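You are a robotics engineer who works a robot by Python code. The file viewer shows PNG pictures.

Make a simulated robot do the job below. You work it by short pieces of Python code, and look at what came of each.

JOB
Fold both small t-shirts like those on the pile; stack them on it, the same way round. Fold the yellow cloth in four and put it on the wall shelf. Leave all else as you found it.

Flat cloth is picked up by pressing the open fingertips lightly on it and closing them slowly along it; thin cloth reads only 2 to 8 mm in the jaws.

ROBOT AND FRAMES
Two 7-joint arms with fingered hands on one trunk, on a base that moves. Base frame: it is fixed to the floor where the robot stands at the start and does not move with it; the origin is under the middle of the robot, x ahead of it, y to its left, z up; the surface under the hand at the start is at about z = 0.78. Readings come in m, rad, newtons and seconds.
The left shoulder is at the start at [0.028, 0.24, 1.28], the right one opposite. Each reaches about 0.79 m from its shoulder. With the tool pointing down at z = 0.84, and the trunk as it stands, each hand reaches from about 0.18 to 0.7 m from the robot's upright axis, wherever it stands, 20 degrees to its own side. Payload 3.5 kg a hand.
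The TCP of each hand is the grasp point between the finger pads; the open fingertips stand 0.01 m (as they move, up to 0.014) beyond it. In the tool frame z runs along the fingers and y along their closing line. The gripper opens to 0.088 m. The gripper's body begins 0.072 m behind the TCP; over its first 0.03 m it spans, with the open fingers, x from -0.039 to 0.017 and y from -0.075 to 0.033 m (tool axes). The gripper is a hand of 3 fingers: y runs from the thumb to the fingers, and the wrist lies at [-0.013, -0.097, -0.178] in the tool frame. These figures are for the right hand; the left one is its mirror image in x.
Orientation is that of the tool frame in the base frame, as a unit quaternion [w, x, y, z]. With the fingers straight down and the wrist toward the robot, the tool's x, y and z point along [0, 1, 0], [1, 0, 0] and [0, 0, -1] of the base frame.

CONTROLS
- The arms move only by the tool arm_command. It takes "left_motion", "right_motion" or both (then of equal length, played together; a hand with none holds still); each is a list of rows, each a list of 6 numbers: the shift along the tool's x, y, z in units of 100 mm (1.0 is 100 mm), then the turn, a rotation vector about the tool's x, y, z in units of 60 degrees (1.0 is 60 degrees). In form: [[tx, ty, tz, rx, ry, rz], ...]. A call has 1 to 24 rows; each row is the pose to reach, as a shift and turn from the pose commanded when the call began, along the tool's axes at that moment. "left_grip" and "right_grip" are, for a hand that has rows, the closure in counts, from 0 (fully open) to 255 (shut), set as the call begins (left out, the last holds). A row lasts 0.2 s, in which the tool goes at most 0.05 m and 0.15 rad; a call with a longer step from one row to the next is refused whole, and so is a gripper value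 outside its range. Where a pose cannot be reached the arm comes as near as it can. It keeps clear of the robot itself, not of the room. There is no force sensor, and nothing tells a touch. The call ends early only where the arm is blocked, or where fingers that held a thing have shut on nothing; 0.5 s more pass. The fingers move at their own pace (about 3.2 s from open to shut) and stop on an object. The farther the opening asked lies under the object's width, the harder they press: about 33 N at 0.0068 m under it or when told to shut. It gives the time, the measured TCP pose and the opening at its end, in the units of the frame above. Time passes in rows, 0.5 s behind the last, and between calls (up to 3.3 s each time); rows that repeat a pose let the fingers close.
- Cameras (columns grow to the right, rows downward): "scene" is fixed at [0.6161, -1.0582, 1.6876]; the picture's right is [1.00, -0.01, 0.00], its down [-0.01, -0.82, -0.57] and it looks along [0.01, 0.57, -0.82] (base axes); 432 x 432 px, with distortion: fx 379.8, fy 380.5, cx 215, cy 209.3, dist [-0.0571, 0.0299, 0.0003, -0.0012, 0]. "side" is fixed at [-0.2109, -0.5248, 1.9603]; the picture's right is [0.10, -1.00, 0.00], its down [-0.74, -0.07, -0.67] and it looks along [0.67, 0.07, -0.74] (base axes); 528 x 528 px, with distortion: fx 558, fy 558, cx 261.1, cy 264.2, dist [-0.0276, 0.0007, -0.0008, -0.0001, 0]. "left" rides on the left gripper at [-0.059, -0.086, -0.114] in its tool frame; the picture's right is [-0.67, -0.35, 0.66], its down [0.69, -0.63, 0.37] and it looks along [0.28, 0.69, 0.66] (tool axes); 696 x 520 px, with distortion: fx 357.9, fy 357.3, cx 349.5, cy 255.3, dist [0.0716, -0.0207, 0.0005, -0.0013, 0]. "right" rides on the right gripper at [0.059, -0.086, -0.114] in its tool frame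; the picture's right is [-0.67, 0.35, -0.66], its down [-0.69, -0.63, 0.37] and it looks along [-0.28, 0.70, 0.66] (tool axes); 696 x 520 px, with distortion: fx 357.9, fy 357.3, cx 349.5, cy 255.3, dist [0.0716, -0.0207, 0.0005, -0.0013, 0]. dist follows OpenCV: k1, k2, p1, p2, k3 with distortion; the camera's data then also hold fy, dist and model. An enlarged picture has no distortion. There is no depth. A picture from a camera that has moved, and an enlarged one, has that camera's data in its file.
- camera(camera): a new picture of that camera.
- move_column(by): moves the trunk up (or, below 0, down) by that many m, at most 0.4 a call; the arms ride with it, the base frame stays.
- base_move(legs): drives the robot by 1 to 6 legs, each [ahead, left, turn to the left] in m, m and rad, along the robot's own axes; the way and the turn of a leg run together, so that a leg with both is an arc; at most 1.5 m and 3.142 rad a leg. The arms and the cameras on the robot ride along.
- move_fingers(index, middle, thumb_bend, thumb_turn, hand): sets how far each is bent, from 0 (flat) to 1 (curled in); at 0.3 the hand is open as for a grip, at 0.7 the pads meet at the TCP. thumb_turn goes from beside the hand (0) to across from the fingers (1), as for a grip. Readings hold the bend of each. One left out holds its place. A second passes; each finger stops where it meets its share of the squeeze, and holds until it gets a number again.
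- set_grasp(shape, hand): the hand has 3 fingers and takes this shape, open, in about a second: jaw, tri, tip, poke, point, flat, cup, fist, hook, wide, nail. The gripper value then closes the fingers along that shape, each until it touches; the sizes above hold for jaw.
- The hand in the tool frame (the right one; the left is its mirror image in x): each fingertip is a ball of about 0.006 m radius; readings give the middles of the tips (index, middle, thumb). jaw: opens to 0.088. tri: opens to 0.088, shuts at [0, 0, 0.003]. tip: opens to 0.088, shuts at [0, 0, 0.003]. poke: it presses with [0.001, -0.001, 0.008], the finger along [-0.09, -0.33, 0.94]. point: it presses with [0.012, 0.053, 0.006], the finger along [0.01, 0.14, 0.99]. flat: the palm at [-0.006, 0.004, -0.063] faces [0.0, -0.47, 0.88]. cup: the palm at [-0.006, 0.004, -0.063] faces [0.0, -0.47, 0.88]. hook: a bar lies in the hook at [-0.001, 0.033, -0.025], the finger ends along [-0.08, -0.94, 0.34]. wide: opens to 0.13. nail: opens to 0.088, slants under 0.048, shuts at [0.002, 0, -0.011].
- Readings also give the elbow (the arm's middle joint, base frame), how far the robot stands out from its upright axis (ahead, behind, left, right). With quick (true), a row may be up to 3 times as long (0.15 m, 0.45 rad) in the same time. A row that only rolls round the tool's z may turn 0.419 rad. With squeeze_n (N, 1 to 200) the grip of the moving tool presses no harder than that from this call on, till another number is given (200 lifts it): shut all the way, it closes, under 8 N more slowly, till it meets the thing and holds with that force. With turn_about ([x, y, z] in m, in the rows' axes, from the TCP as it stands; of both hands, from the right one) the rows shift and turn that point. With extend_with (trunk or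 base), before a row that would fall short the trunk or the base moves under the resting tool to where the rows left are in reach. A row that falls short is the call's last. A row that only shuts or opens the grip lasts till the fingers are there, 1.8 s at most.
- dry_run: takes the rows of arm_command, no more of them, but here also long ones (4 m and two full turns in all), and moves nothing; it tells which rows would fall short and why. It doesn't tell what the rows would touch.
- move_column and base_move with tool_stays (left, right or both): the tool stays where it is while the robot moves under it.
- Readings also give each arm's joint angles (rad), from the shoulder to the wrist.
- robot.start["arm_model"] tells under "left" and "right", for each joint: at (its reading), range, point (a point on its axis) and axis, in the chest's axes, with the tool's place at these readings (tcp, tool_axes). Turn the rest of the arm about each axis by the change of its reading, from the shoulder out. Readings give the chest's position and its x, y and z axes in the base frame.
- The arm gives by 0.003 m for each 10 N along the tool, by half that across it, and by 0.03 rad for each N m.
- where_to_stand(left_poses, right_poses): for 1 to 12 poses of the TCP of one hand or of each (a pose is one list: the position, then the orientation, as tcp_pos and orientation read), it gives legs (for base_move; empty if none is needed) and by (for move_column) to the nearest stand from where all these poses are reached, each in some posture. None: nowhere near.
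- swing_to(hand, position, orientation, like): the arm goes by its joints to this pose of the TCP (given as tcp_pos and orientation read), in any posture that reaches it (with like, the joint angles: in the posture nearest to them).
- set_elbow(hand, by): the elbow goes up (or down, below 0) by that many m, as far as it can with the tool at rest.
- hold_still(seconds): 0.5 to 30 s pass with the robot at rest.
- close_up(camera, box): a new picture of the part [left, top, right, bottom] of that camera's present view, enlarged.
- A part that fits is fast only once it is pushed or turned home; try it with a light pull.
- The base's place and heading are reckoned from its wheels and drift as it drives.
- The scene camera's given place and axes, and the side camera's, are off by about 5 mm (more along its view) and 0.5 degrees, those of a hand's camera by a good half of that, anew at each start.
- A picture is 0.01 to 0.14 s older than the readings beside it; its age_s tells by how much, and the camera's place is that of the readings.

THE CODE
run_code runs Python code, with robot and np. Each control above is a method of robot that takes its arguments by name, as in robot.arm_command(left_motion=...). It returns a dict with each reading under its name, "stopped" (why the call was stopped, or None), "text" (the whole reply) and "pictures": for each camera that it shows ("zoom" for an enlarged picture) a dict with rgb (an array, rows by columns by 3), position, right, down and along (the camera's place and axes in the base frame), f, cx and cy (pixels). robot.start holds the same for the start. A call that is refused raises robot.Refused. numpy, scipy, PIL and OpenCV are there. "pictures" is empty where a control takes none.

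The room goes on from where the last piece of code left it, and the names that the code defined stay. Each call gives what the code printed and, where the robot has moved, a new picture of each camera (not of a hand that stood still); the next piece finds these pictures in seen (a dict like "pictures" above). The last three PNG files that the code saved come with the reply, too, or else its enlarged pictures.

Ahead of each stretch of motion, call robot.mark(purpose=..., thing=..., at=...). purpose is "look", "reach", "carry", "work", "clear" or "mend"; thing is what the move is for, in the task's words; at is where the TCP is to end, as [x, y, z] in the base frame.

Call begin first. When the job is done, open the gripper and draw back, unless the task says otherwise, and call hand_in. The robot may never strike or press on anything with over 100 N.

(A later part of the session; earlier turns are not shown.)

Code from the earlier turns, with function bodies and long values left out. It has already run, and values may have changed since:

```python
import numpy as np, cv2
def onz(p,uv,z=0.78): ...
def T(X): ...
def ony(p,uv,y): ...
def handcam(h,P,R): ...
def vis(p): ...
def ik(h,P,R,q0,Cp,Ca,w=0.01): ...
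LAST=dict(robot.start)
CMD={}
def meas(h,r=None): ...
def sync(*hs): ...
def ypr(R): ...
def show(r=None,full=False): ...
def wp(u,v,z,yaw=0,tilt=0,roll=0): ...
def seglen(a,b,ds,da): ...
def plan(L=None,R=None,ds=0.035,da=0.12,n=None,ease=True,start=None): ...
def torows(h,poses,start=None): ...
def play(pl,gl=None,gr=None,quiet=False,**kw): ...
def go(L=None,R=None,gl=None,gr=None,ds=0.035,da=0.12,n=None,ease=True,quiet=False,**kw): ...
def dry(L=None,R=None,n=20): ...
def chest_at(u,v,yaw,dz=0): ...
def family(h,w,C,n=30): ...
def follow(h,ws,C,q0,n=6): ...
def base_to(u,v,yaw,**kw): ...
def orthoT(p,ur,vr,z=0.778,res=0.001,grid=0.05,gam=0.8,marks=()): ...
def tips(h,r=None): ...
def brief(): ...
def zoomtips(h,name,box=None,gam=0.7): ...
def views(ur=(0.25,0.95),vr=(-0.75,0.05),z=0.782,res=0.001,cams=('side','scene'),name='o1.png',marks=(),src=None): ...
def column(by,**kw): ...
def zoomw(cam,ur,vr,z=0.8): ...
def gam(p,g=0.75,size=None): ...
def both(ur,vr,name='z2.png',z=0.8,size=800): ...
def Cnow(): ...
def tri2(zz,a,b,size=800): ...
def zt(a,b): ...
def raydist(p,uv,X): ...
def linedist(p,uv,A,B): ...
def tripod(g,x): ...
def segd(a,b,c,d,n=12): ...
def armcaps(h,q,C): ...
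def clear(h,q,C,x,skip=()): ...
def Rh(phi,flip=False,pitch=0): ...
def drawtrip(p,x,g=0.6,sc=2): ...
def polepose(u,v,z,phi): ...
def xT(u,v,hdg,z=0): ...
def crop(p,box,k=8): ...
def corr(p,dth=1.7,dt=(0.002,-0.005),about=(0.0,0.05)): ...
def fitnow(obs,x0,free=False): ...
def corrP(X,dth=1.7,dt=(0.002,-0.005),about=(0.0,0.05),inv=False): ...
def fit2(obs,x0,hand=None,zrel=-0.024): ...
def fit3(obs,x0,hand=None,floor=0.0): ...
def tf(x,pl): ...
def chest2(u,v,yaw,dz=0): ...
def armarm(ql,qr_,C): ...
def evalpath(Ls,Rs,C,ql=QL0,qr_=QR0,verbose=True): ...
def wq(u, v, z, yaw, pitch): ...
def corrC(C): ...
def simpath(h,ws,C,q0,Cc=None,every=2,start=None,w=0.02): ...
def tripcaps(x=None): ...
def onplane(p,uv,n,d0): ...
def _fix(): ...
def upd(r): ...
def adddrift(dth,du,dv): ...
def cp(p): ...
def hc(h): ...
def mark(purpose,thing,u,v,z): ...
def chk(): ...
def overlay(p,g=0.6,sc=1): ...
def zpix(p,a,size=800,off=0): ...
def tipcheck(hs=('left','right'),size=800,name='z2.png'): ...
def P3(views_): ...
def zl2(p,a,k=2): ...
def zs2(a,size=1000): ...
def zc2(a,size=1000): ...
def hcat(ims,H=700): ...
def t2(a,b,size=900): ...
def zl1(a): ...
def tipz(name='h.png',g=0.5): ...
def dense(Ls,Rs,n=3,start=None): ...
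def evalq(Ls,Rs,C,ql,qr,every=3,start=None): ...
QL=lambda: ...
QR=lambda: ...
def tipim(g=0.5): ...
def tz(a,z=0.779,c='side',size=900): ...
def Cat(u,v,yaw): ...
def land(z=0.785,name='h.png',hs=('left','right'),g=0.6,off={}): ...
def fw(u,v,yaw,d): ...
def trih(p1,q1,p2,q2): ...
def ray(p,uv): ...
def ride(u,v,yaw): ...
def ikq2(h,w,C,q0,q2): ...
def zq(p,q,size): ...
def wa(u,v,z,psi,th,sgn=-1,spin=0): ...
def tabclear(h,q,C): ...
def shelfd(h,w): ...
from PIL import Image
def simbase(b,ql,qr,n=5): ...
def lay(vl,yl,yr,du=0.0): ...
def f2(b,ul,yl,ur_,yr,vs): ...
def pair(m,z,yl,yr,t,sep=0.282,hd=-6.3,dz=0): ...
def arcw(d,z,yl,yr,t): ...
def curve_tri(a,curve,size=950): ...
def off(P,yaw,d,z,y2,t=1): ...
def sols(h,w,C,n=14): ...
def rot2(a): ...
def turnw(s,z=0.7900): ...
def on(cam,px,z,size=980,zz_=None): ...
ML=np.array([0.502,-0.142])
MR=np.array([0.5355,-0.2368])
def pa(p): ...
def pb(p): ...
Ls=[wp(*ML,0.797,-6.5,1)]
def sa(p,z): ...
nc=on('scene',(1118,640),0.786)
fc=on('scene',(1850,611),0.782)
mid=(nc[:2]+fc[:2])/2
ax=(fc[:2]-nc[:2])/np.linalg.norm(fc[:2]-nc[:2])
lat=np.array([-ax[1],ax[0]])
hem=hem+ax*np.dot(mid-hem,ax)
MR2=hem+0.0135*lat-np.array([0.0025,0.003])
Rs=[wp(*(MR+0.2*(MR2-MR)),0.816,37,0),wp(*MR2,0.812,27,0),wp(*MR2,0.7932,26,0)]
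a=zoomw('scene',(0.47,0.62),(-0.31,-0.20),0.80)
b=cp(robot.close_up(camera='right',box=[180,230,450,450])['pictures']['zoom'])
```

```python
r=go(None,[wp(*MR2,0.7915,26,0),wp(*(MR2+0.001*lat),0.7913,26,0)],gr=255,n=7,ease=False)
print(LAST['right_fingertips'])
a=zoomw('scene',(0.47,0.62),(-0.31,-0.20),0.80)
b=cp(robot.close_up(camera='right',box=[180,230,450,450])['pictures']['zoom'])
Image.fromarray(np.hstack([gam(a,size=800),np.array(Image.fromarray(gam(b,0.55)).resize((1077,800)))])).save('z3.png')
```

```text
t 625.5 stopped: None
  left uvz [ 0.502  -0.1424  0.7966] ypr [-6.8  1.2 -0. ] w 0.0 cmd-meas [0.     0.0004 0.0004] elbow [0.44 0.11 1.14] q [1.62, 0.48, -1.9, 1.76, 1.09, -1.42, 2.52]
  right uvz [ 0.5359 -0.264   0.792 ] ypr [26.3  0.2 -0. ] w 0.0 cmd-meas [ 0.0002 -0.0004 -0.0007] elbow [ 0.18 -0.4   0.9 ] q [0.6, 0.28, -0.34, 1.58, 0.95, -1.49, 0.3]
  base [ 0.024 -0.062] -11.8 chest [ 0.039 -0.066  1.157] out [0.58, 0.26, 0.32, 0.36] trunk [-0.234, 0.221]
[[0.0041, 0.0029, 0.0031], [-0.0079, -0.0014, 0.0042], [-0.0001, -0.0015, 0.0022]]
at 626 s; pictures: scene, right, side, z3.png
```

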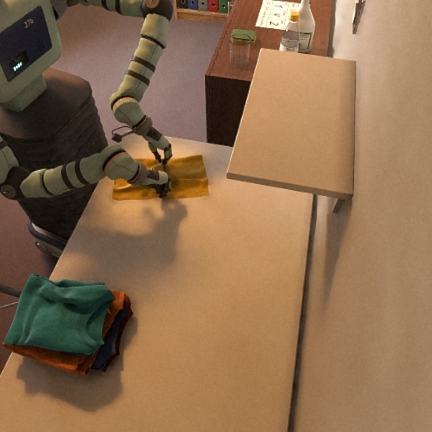

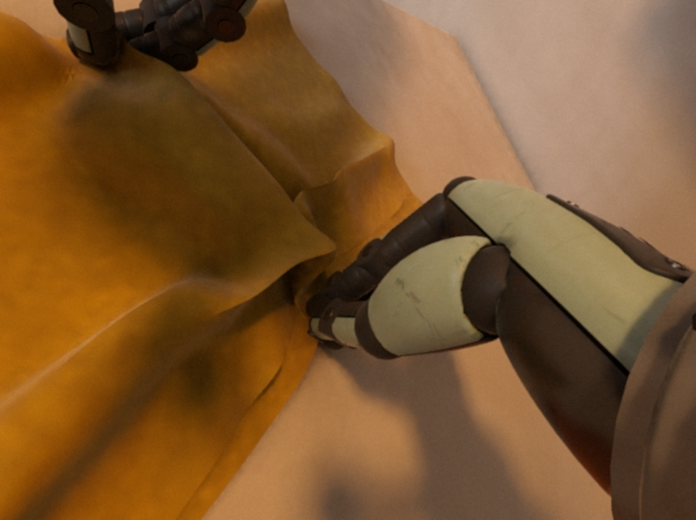

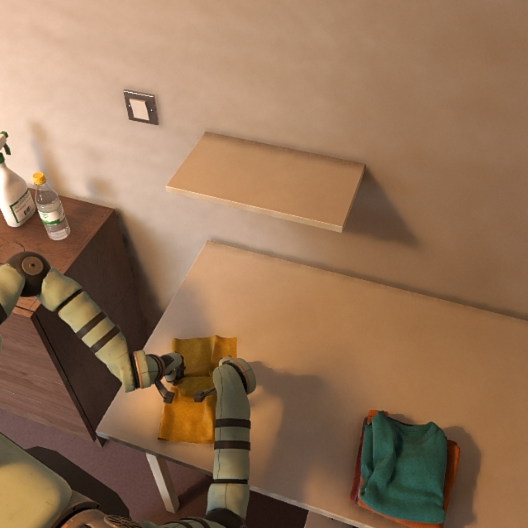

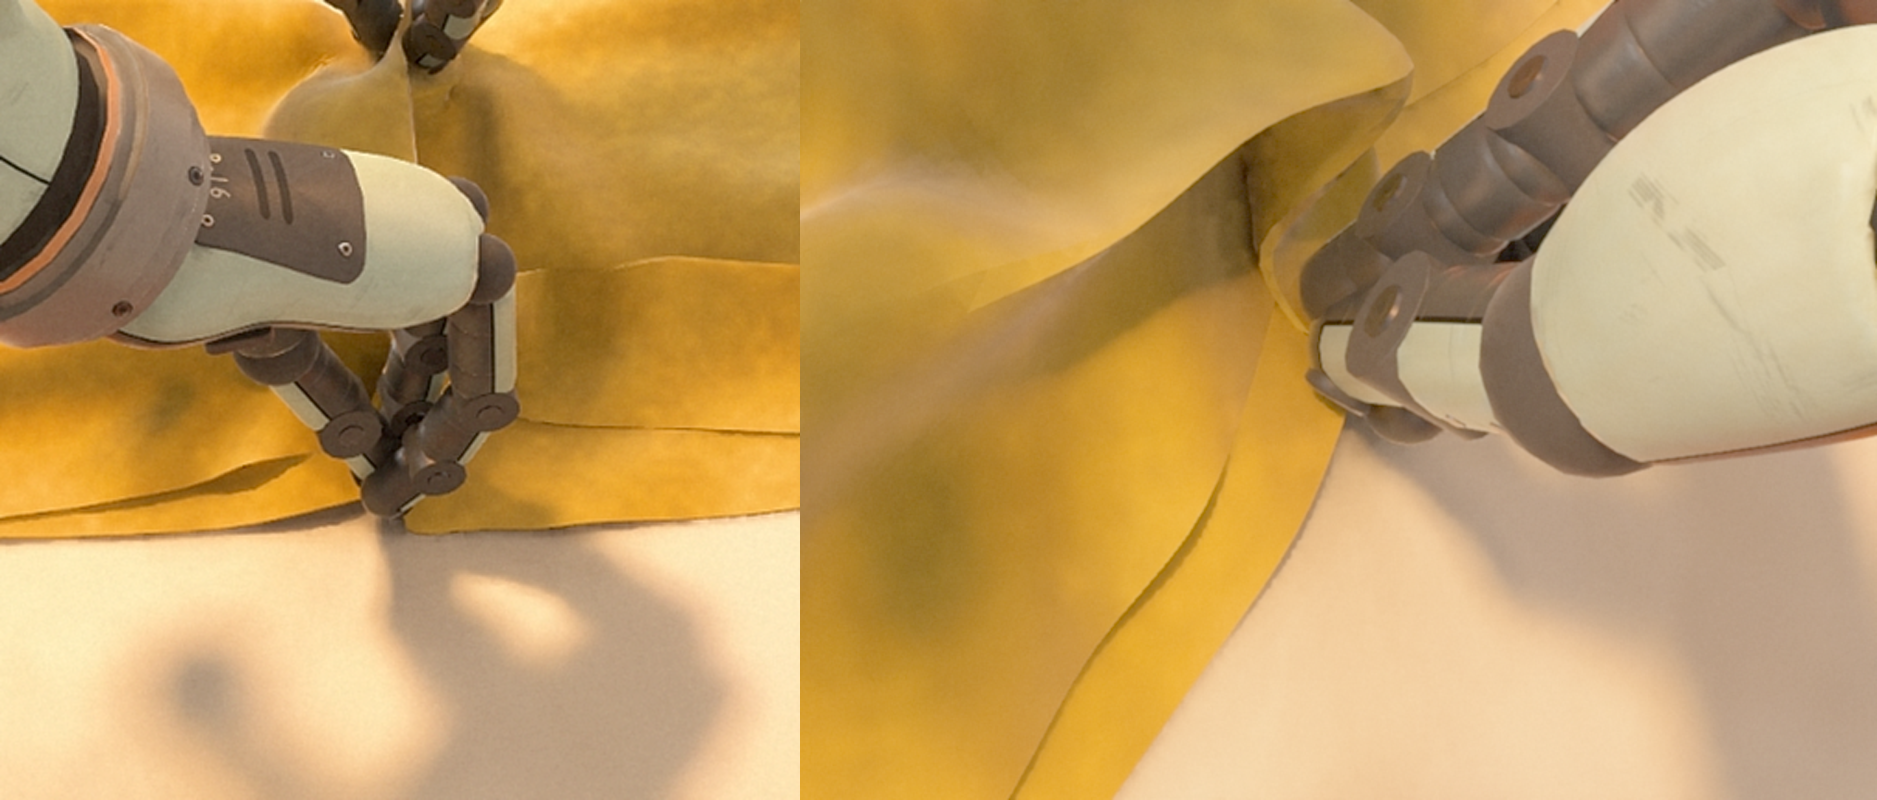

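```python
MR3=MR2+0.001*lat
r=go([wp(*ML,0.826,-6.5,1)],[wp(*MR3,0.824,26,0)],n=3)
print(LAST['right_fingertips'])
a=zoomw('scene',(0.47,0.62),(-0.31,-0.20),0.80)
b=cp(robot.close_up(camera='right',box=[180,230,450,450])['pictures']['zoom'])
Image.fromarray(np.hstack([gam(a,size=800),np.array(Image.fromarray(gam(b,0.55)).resize((1077,800)))])).save('z3.png')
```

```text
t 626.7 stopped: None
  left uvz [ 0.5019 -0.1422  0.826 ] ypr [-6.8  1.2 -0. ] w 0.0 cmd-meas [0.0001 0.0002 0.    ] elbow [0.45 0.12 1.16] q [1.68, 0.52, -1.87, 1.82, 1.16, -1.46, 2.51]
  right uvz [ 0.5355 -0.2635  0.8243] ypr [26.3  0.2 -0. ] w 0.0 cmd-meas [ 0.0005 -0.001  -0.0003] elbow [ 0.19 -0.4   0.91] q [0.63, 0.29, -0.32, 1.65, 1.01, -1.6, 0.38]
  base [ 0.024 -0.062] -11.8 chest [ 0.039 -0.066  1.157] out [0.58, 0.26, 0.33, 0.36] trunk [-0.234, 0.221]
[[0.0071, 0.0019, 0.0027], [-0.0083, -0.0003, 0.0029], [-0.0006, -0.0012, 0.0025]]
at 628 s; pictures: scene, right, left, side, z3.png
```

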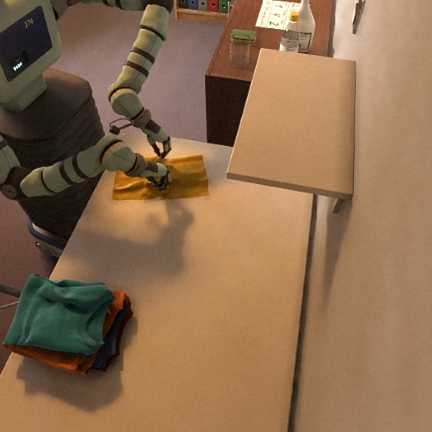

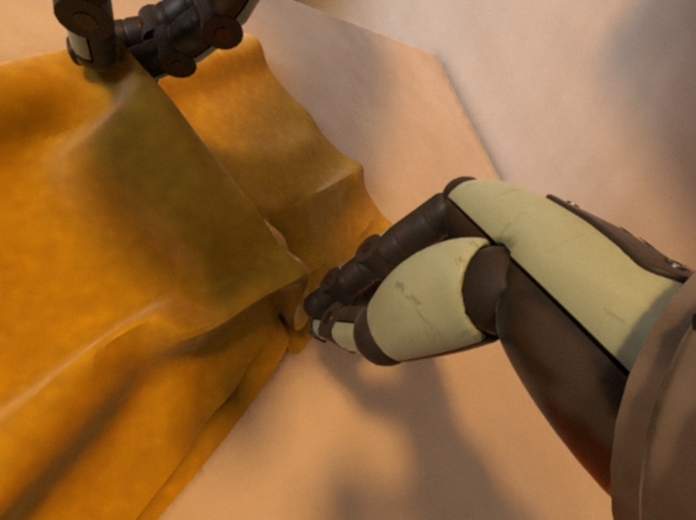

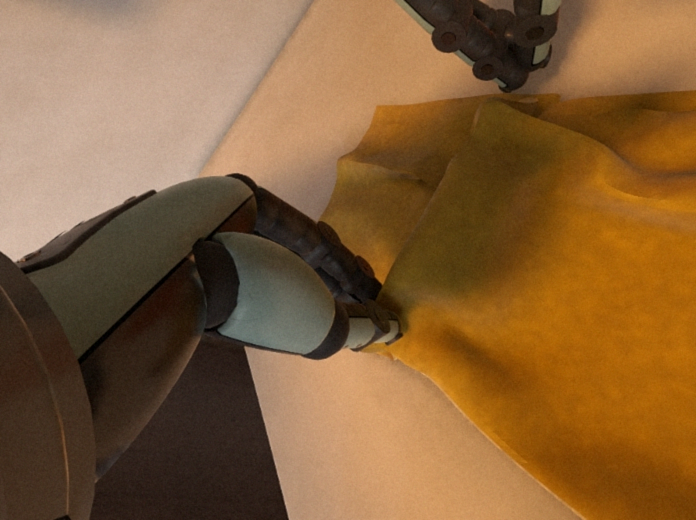

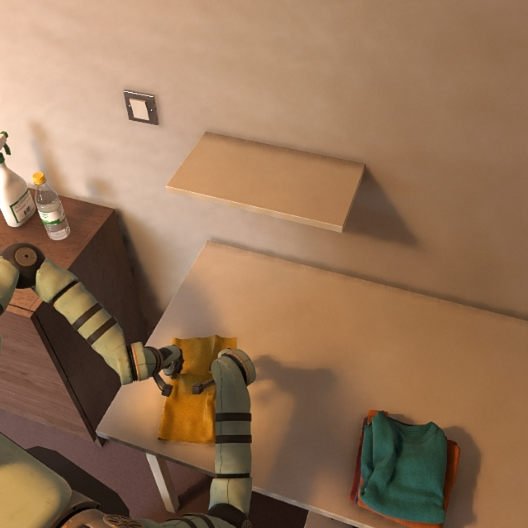

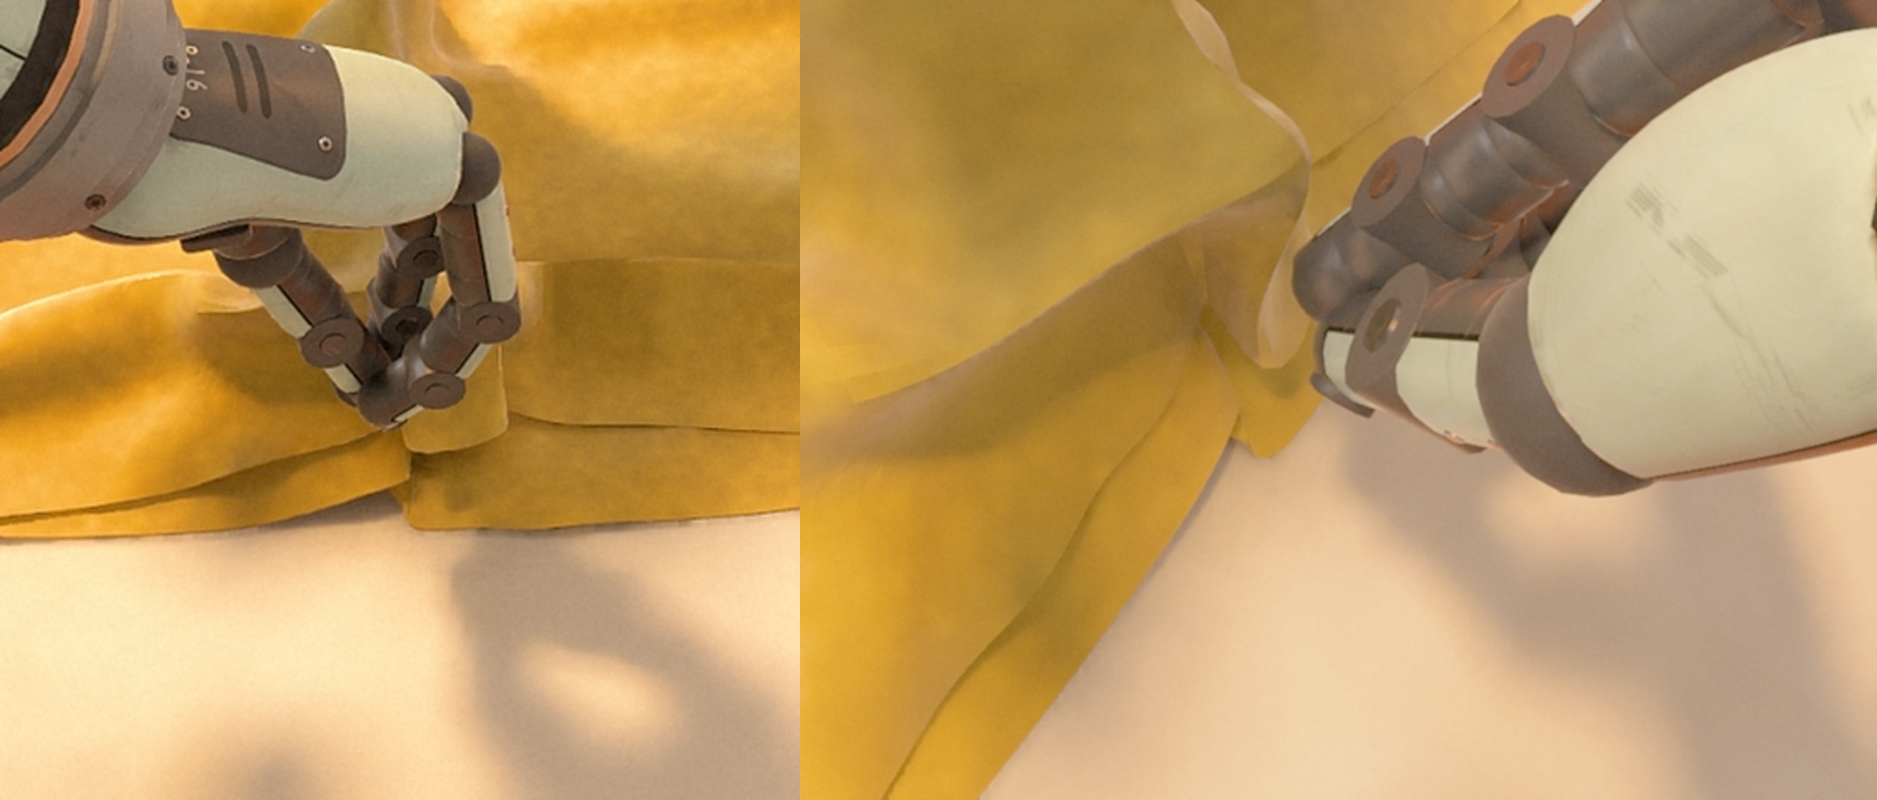

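```python
MR2=hem+0.0175*lat-np.array([0.0025,0.003])+0.001*ax; print(MR2)
Lr=plan(L=[wp(*ML,0.818,-6.5,1)],n=12)['left']
Rr_=[wp(*MR3,0.824,26,0)]*1+[wp(*(MR3*(1-s)+MR2*s),0.824-0.004*s,26,0) for s in np.linspace(0.15,1,7)]+[wp(*MR2,z,26,0) for z in (0.812,0.803,0.797,0.7945)]
r=play({'left':Lr,'right':Rr_},None,105)
print(tips('right').round(4))
a=zoomw('scene',(0.47,0.62),(-0.31,-0.20),0.80); im1=gam(a,size=640)
r=go(None,[wp(*MR2,0.7938,26,0)],gr=172,n=5,ease=False,quiet=True)
r=go(None,[wp(*MR2,0.7892,26,0)],n=2)
print(tips('right').round(4))
a=zoomw('scene',(0.47,0.62),(-0.31,-0.20),0.80)
b=cp(robot.close_up(camera='right',box=[200,230,420,450])['pictures']['zoom'])
Image.fromarray(np.hstack([im1,gam(a,size=640),np.array(Image.fromarray(gam(b,0.55)).resize((700,640)))])).save('z3.png')
```

```text
[ 0.53618345 -0.2612792 ]
t 631.1 stopped: None
  left uvz [ 0.5027 -0.1422  0.8176] ypr [-6.8  1.2 -0. ] w 0.0 cmd-meas [-0.0007  0.0002  0.0004] elbow [0.44 0.12 1.16] q [1.66, 0.51, -1.88, 1.8, 1.14, -1.45, 2.51]
  right uvz [ 0.5362 -0.2607  0.7952] ypr [26.3  0.2  0.1] w 0.0511 cmd-meas [-0.0001 -0.0006 -0.0007] elbow [ 0.18 -0.39  0.91] q [0.61, 0.28, -0.35, 1.59, 0.96, -1.5, 0.31]
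  base [ 0.024 -0.062] -11.8 chest [ 0.039 -0.066  1.157] out [0.6, 0.26, 0.32, 0.36] trunk [-0.234, 0.221]
[[ 0.5634 -0.242   0.7925]
 [ 0.5696 -0.2554  0.7912]
 [ 0.507  -0.2755  0.7932]]
t 633.6 stopped: None
  left uvz [ 0.5025 -0.1421  0.8179] ypr [-6.8  1.2 -0. ] w 0.0 cmd-meas [-0.0005  0.0001  0.0001] elbow [0.44 0.12 1.16] q [1.66, 0.51, -1.88, 1.8, 1.14, -1.45, 2.51]
  right uvz [ 0.5355 -0.261   0.7905] ypr [26.3  0.2 -0. ] w 0.0194 cmd-meas [ 0.0007 -0.0003 -0.0013] elbow [ 0.18 -0.39  0.9 ] q [0.6, 0.28, -0.35, 1.58, 0.95, -1.48, 0.3]
  base [ 0.024 -0.062] -11.8 chest [ 0.039 -0.066  1.157] out [0.59, 0.26, 0.32, 0.36] trunk [-0.234, 0.221]
[[ 0.5464 -0.2498  0.7873]
 [ 0.553  -0.263   0.7882]
 [ 0.5225 -0.2668  0.7885]]
at 634 s; pictures: scene, right, left, side, z3.png
```

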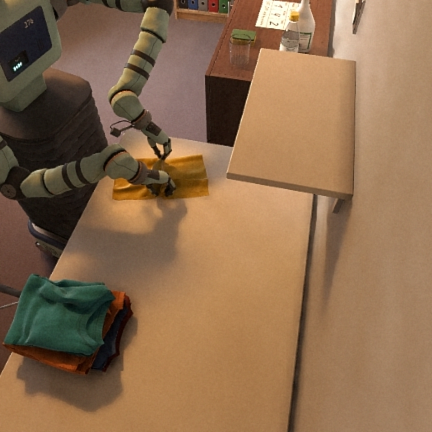

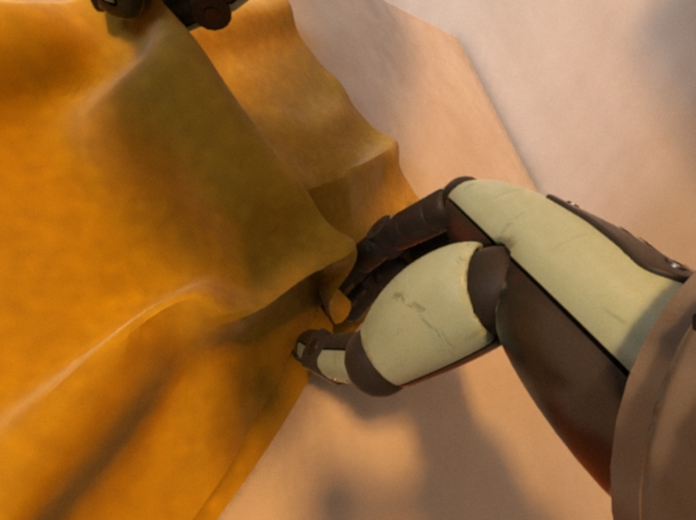

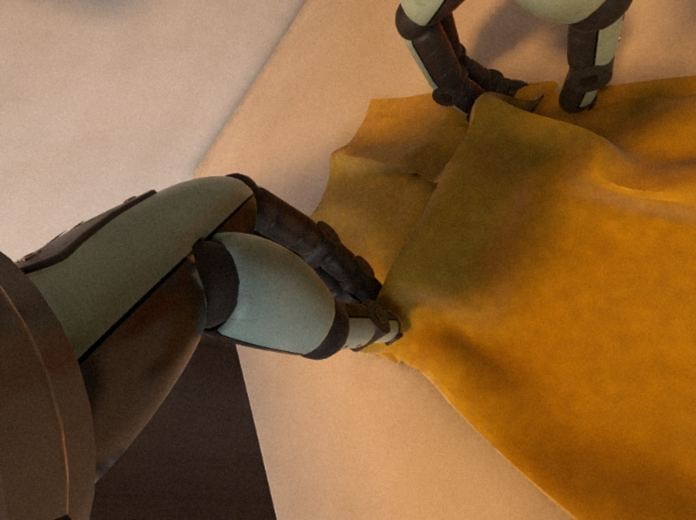

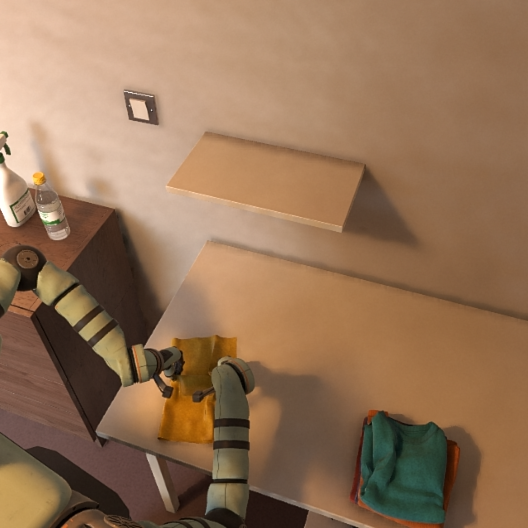

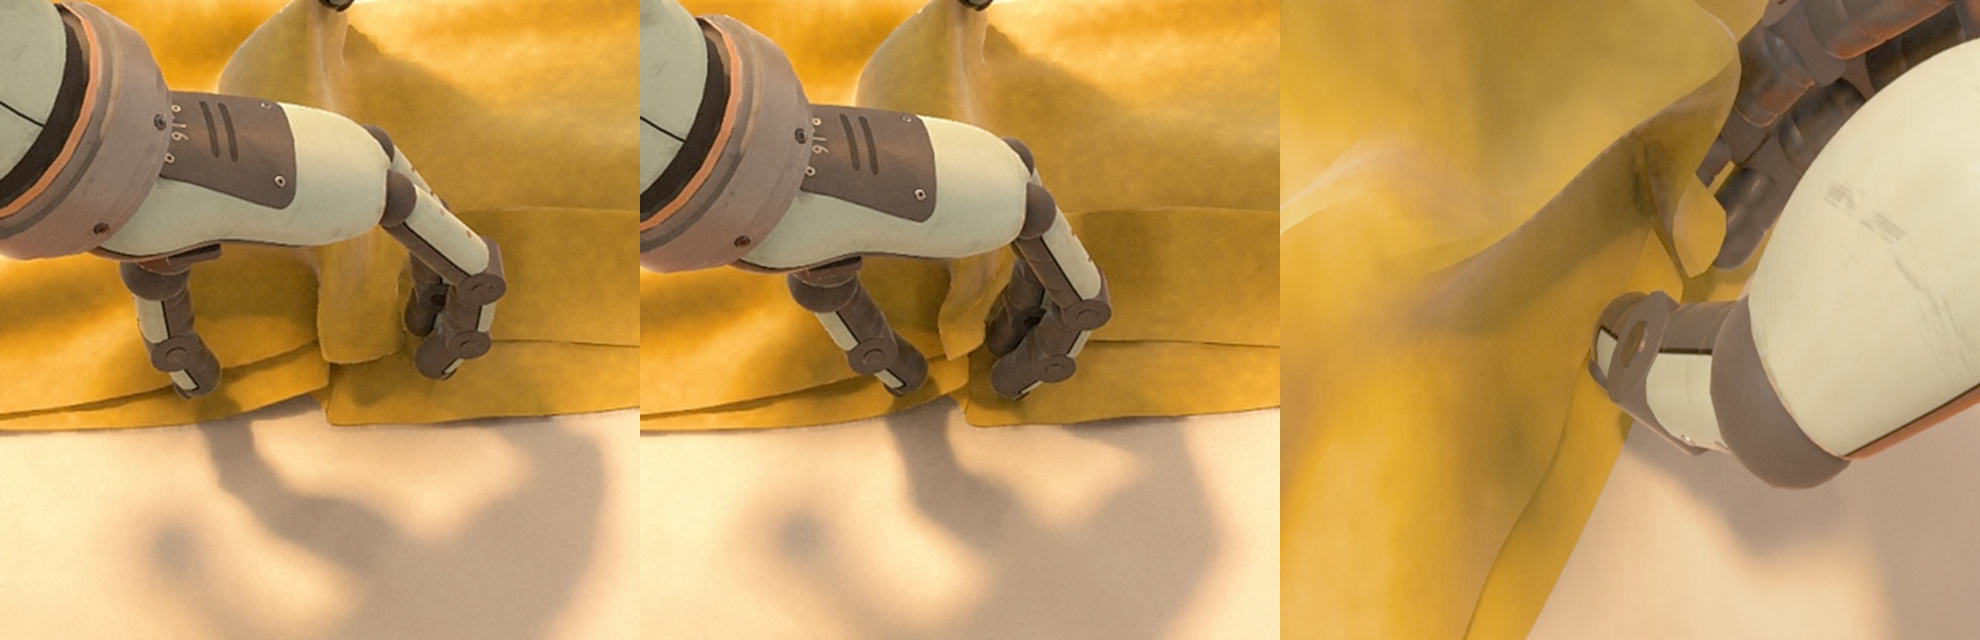

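```python
r=go(None,[wp(*MR2,0.7882,26,0.8),wp(*MR2,0.7885,26,0.8)],gr=255,n=6,ease=False)
print(LAST['right_fingertips'])
a=zoomw('scene',(0.47,0.62),(-0.31,-0.20),0.80); im1=gam(a,size=640)
r=go([wp(*ML,0.842,-6.5,1.5)],[wp(*MR2,0.83,26,1.5)],n=4)
print(LAST['right_fingertips'])
a=zoomw('scene',(0.47,0.62),(-0.31,-0.20),0.80)
b=cp(robot.close_up(camera='right',box=[200,230,420,450])['pictures']['zoom'])
Image.fromarray(np.hstack([im1,gam(a,size=640),np.array(Image.fromarray(gam(b,0.55)).resize((700,640)))])).save('z3.png')
```

```text
t 635.2 stopped: None
  left uvz [ 0.5027 -0.1421  0.8176] ypr [-6.8  1.2 -0. ] w 0.0 cmd-meas [-0.0007  0.0001  0.0004] elbow [0.44 0.12 1.16] q [1.66, 0.51, -1.88, 1.8, 1.14, -1.45, 2.51]
  right uvz [ 0.5361 -0.2604  0.7892] ypr [26.3  0.6  0. ] w 0.0079 cmd-meas [ 0.0001 -0.0008 -0.0007] elbow [ 0.18 -0.39  0.9 ] q [0.6, 0.28, -0.35, 1.58, 0.94, -1.46, 0.3]
  base [ 0.024 -0.062] -11.8 chest [ 0.039 -0.066  1.157] out [0.58, 0.26, 0.32, 0.36] trunk [-0.234, 0.221]
[[0.0049, 0.0071, 0.0025], [-0.0093, 0.0061, 0.0004], [-0.0003, -0.0012, -0.0006]]
t 636.6 stopped: None
  left uvz [ 0.5021 -0.1424  0.8419] ypr [-6.4  1.5 -0.1] w 0.0 cmd-meas [-0.0001  0.0004  0.0001] elbow [0.44 0.12 1.18] q [1.7, 0.53, -1.85, 1.85, 1.2, -1.48, 2.51]
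  right uvz [ 0.5358 -0.2605  0.8302] ypr [26.3  1.5 -0.2] w 0.0068 cmd-meas [ 0.0004 -0.0008 -0.0002] elbow [ 0.19 -0.4   0.91] q [0.63, 0.3, -0.33, 1.68, 1.0, -1.59, 0.39]
  base [ 0.024 -0.062] -11.8 chest [ 0.039 -0.066  1.157] out [0.58, 0.26, 0.33, 0.36] trunk [-0.234, 0.221]
[[0.0059, 0.0064, 0.0022], [-0.0088, 0.0051, 0.0018], [-0.0003, -0.0012, -0.0006]]
at 637 s; pictures: scene, right, left, side, z3.png
```

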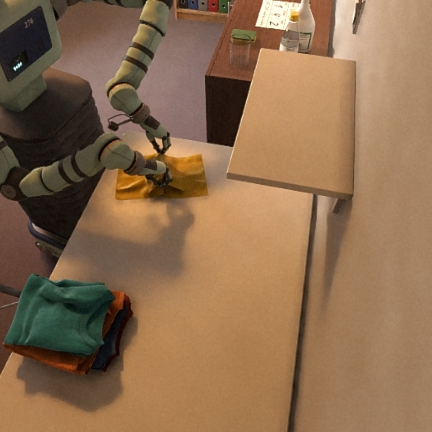

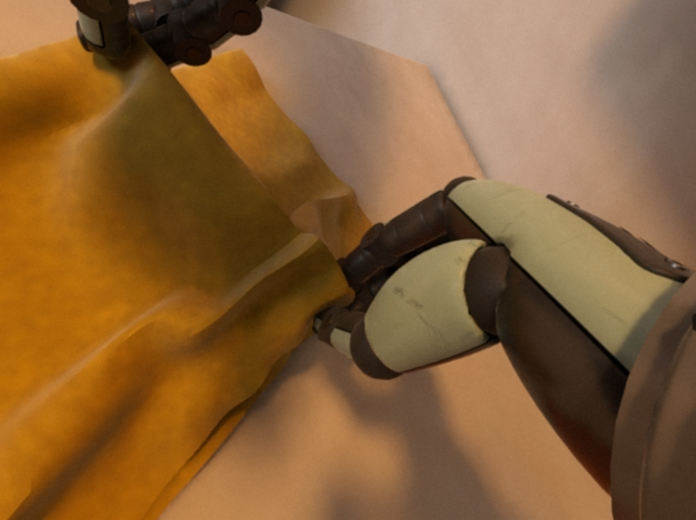

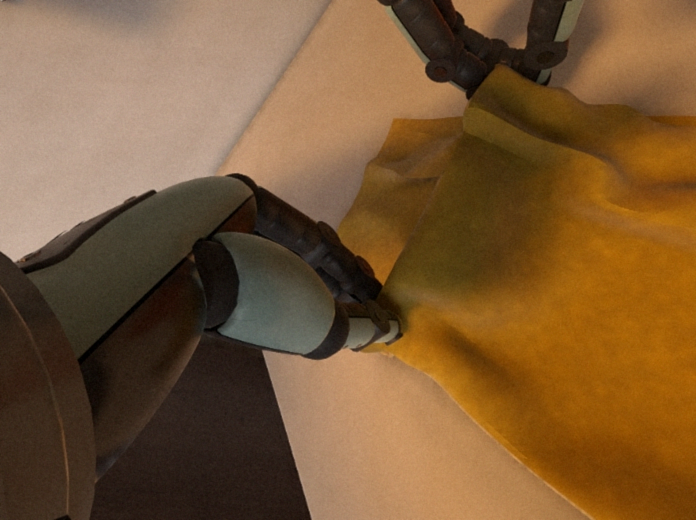

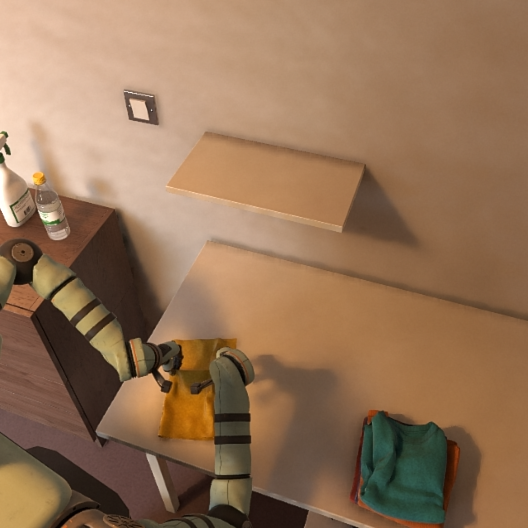

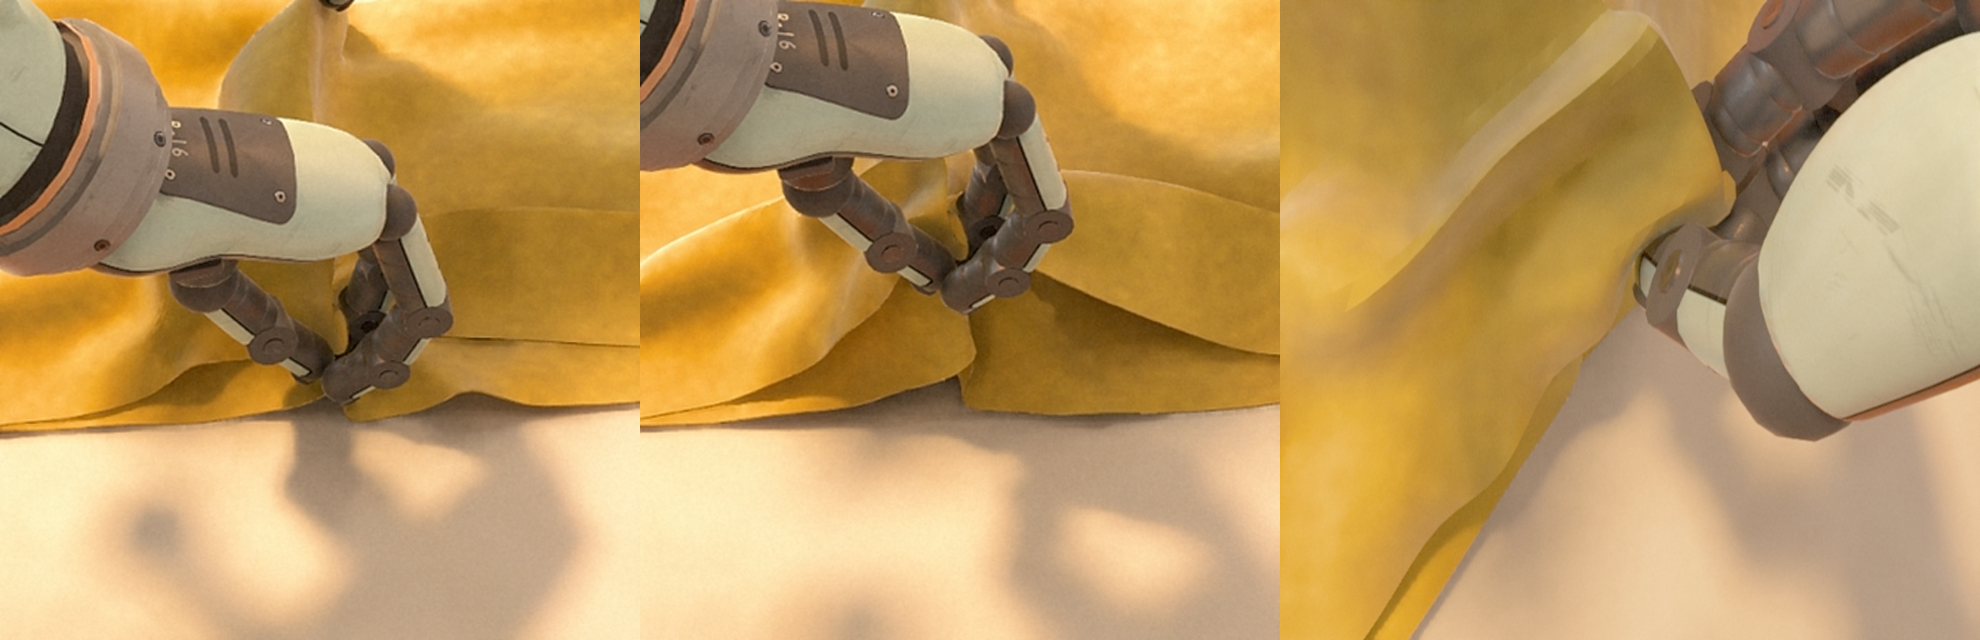

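```python
MR2=hem+0.0135*lat-np.array([0.0025,0.003]); 
Lr=plan(L=[wp(*ML,0.822,-6.5,1)],n=11)['left']
cur=T(CMD['right'][0])[:2]
Rr_=[wp(*cur,0.82,26,1),wp(*cur,0.812,26,1),wp(*cur,0.808,26,0.5)]+[wp(*(cur*(1-s)+MR2*s),0.806-0.005*s,26-3*s,0) for s in np.linspace(0.1,1,7)]+[wp(*MR2,0.797,23,0)]
r=play({'left':Lr,'right':Rr_},None,105); chk()
print(tips('right').round(4))
a=zoomw('scene',(0.45,0.64),(-0.32,-0.19),0.80)
b=cp(robot.close_up(camera='right',box=[160,220,450,470])['pictures']['zoom'])
Image.fromarray(np.hstack([gam(a,size=800),np.array(Image.fromarray(gam(b,0.55)).resize((1077,800)))])).save('z3.png')
land(0.783,hs=('right',))
```

```text
t 639.2 stopped: None
  left uvz [ 0.5026 -0.1421  0.8213] ypr [-6.4  0.9 -0.1] w 0.0 cmd-meas [-0.0006  0.0001  0.0007] elbow [0.44 0.12 1.16] q [1.67, 0.51, -1.88, 1.8, 1.16, -1.44, 2.51]
  right uvz [ 0.536  -0.2643  0.7969] ypr [23.2 -0.2  0.1] w 0.0533 cmd-meas [ 0.0003 -0.0011  0.0001] elbow [ 0.18 -0.39  0.9 ] q [0.6, 0.26, -0.33, 1.6, 0.92, -1.52, 0.37]
  base [ 0.024 -0.062] -11.8 chest [ 0.039 -0.066  1.157] out [0.6, 0.26, 0.32, 0.36] trunk [-0.234, 0.221]
trip R (np.float64(0.172), 'upper5') L (np.float64(0.564), 'cam0') tab 0.130 0.097 aa (np.float64(0.013322279307287146), 'cam/cam')
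[[ 0.5635 -0.2472  0.793 ]
 [ 0.5685 -0.2604  0.7923]
 [ 0.506  -0.277   0.7942]]
at 639 s; pictures: scene, right, left, side, z3.png, h.png
```

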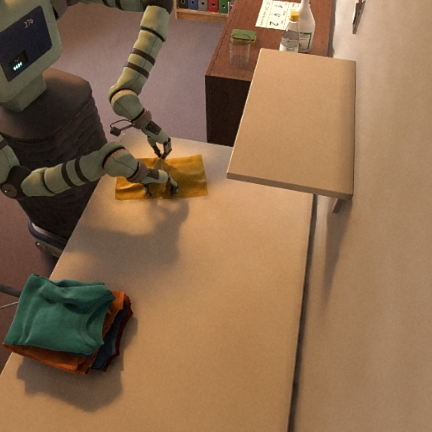

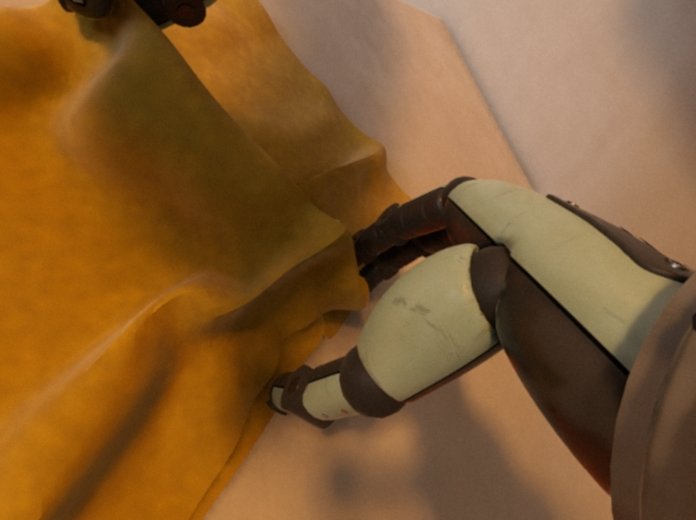

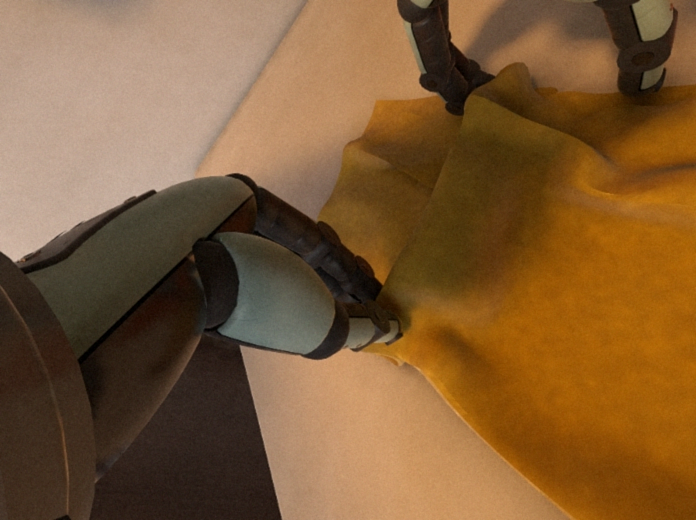

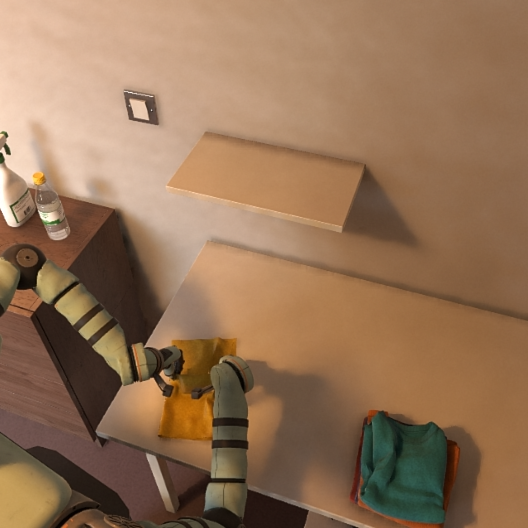

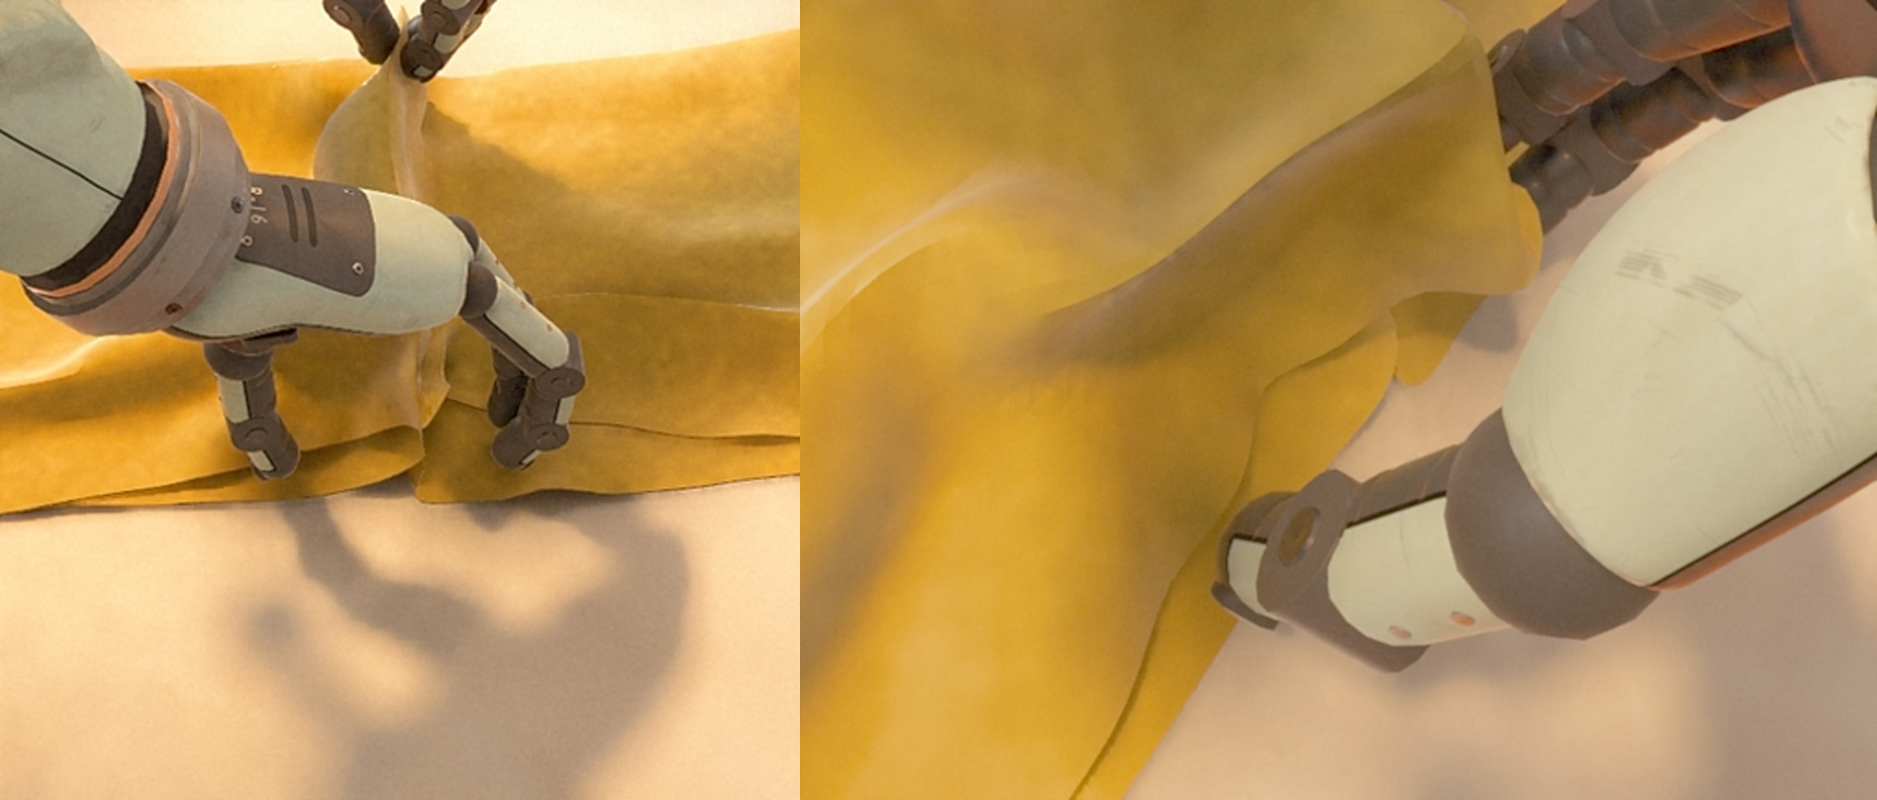

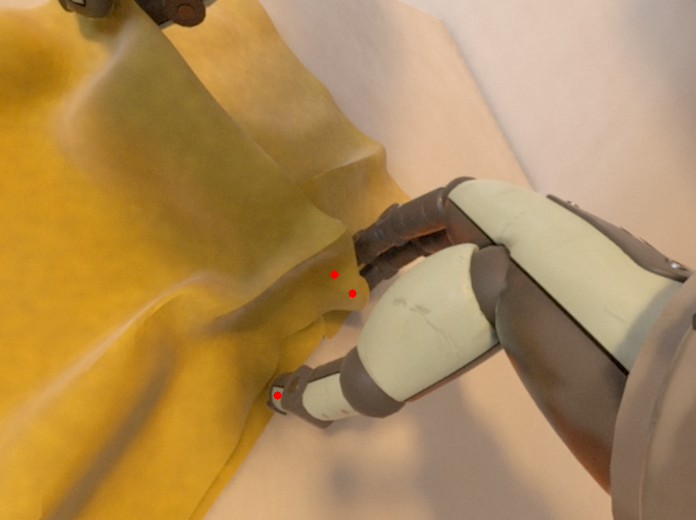

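```python
zz=both((0.36,0.69),(-0.33,-0.07),z=0.79,size=980,name='z4.png')
MR2=MR2+0.0015*lat+0.002*ax
r=go(None,[wp(*MR2,0.7880,23,1.6)],n=2,quiet=True); print(tips('right').round(4))
r=go(None,[wp(*MR2,0.7877,23,1.6)],gr=255,n=11,ease=False)
print(LAST['right_fingertips'],tips('right').round(4))
a=zoomw('scene',(0.45,0.64),(-0.32,-0.19),0.80)
b=cp(robot.close_up(camera='right',box=[160,200,450,450])['pictures']['zoom'])
Image.fromarray(np.hstack([gam(a,size=800),np.array(Image.fromarray(gam(b,0.55)).resize((1077,800)))])).save('z3.png')
```

```text
[[ 0.5651 -0.2455  0.7879]
 [ 0.5701 -0.2587  0.7872]
 [ 0.5064 -0.2773  0.7864]]
t 642.5 stopped: None
  left uvz [ 0.5023 -0.142   0.8214] ypr [-6.4  1.  -0.1] w 0.0 cmd-meas [-0.0003  0.      0.0006] elbow [0.44 0.12 1.16] q [1.67, 0.51, -1.88, 1.8, 1.16, -1.44, 2.51]
  right uvz [ 0.5375 -0.2622  0.7895] ypr [23.2  1.6  0. ] w 0.0072 cmd-meas [ 0.0004 -0.0012 -0.0018] elbow [ 0.18 -0.39  0.9 ] q [0.58, 0.26, -0.34, 1.59, 0.88, -1.45, 0.33]
  base [ 0.024 -0.062] -11.8 chest [ 0.038 -0.066  1.157] out [0.58, 0.26, 0.32, 0.36] trunk [-0.234, 0.221]
[[0.0046, 0.0076, 0.0023], [-0.0088, 0.0049, 0.0022], [0.0012, -0.0035, -0.0002]] [[ 0.5427 -0.255   0.7874]
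 [ 0.5455 -0.2684  0.7874]
 [ 0.5338 -0.2625  0.7896]]
at 643 s; pictures: scene, right, side, z4.png, z3.png
```

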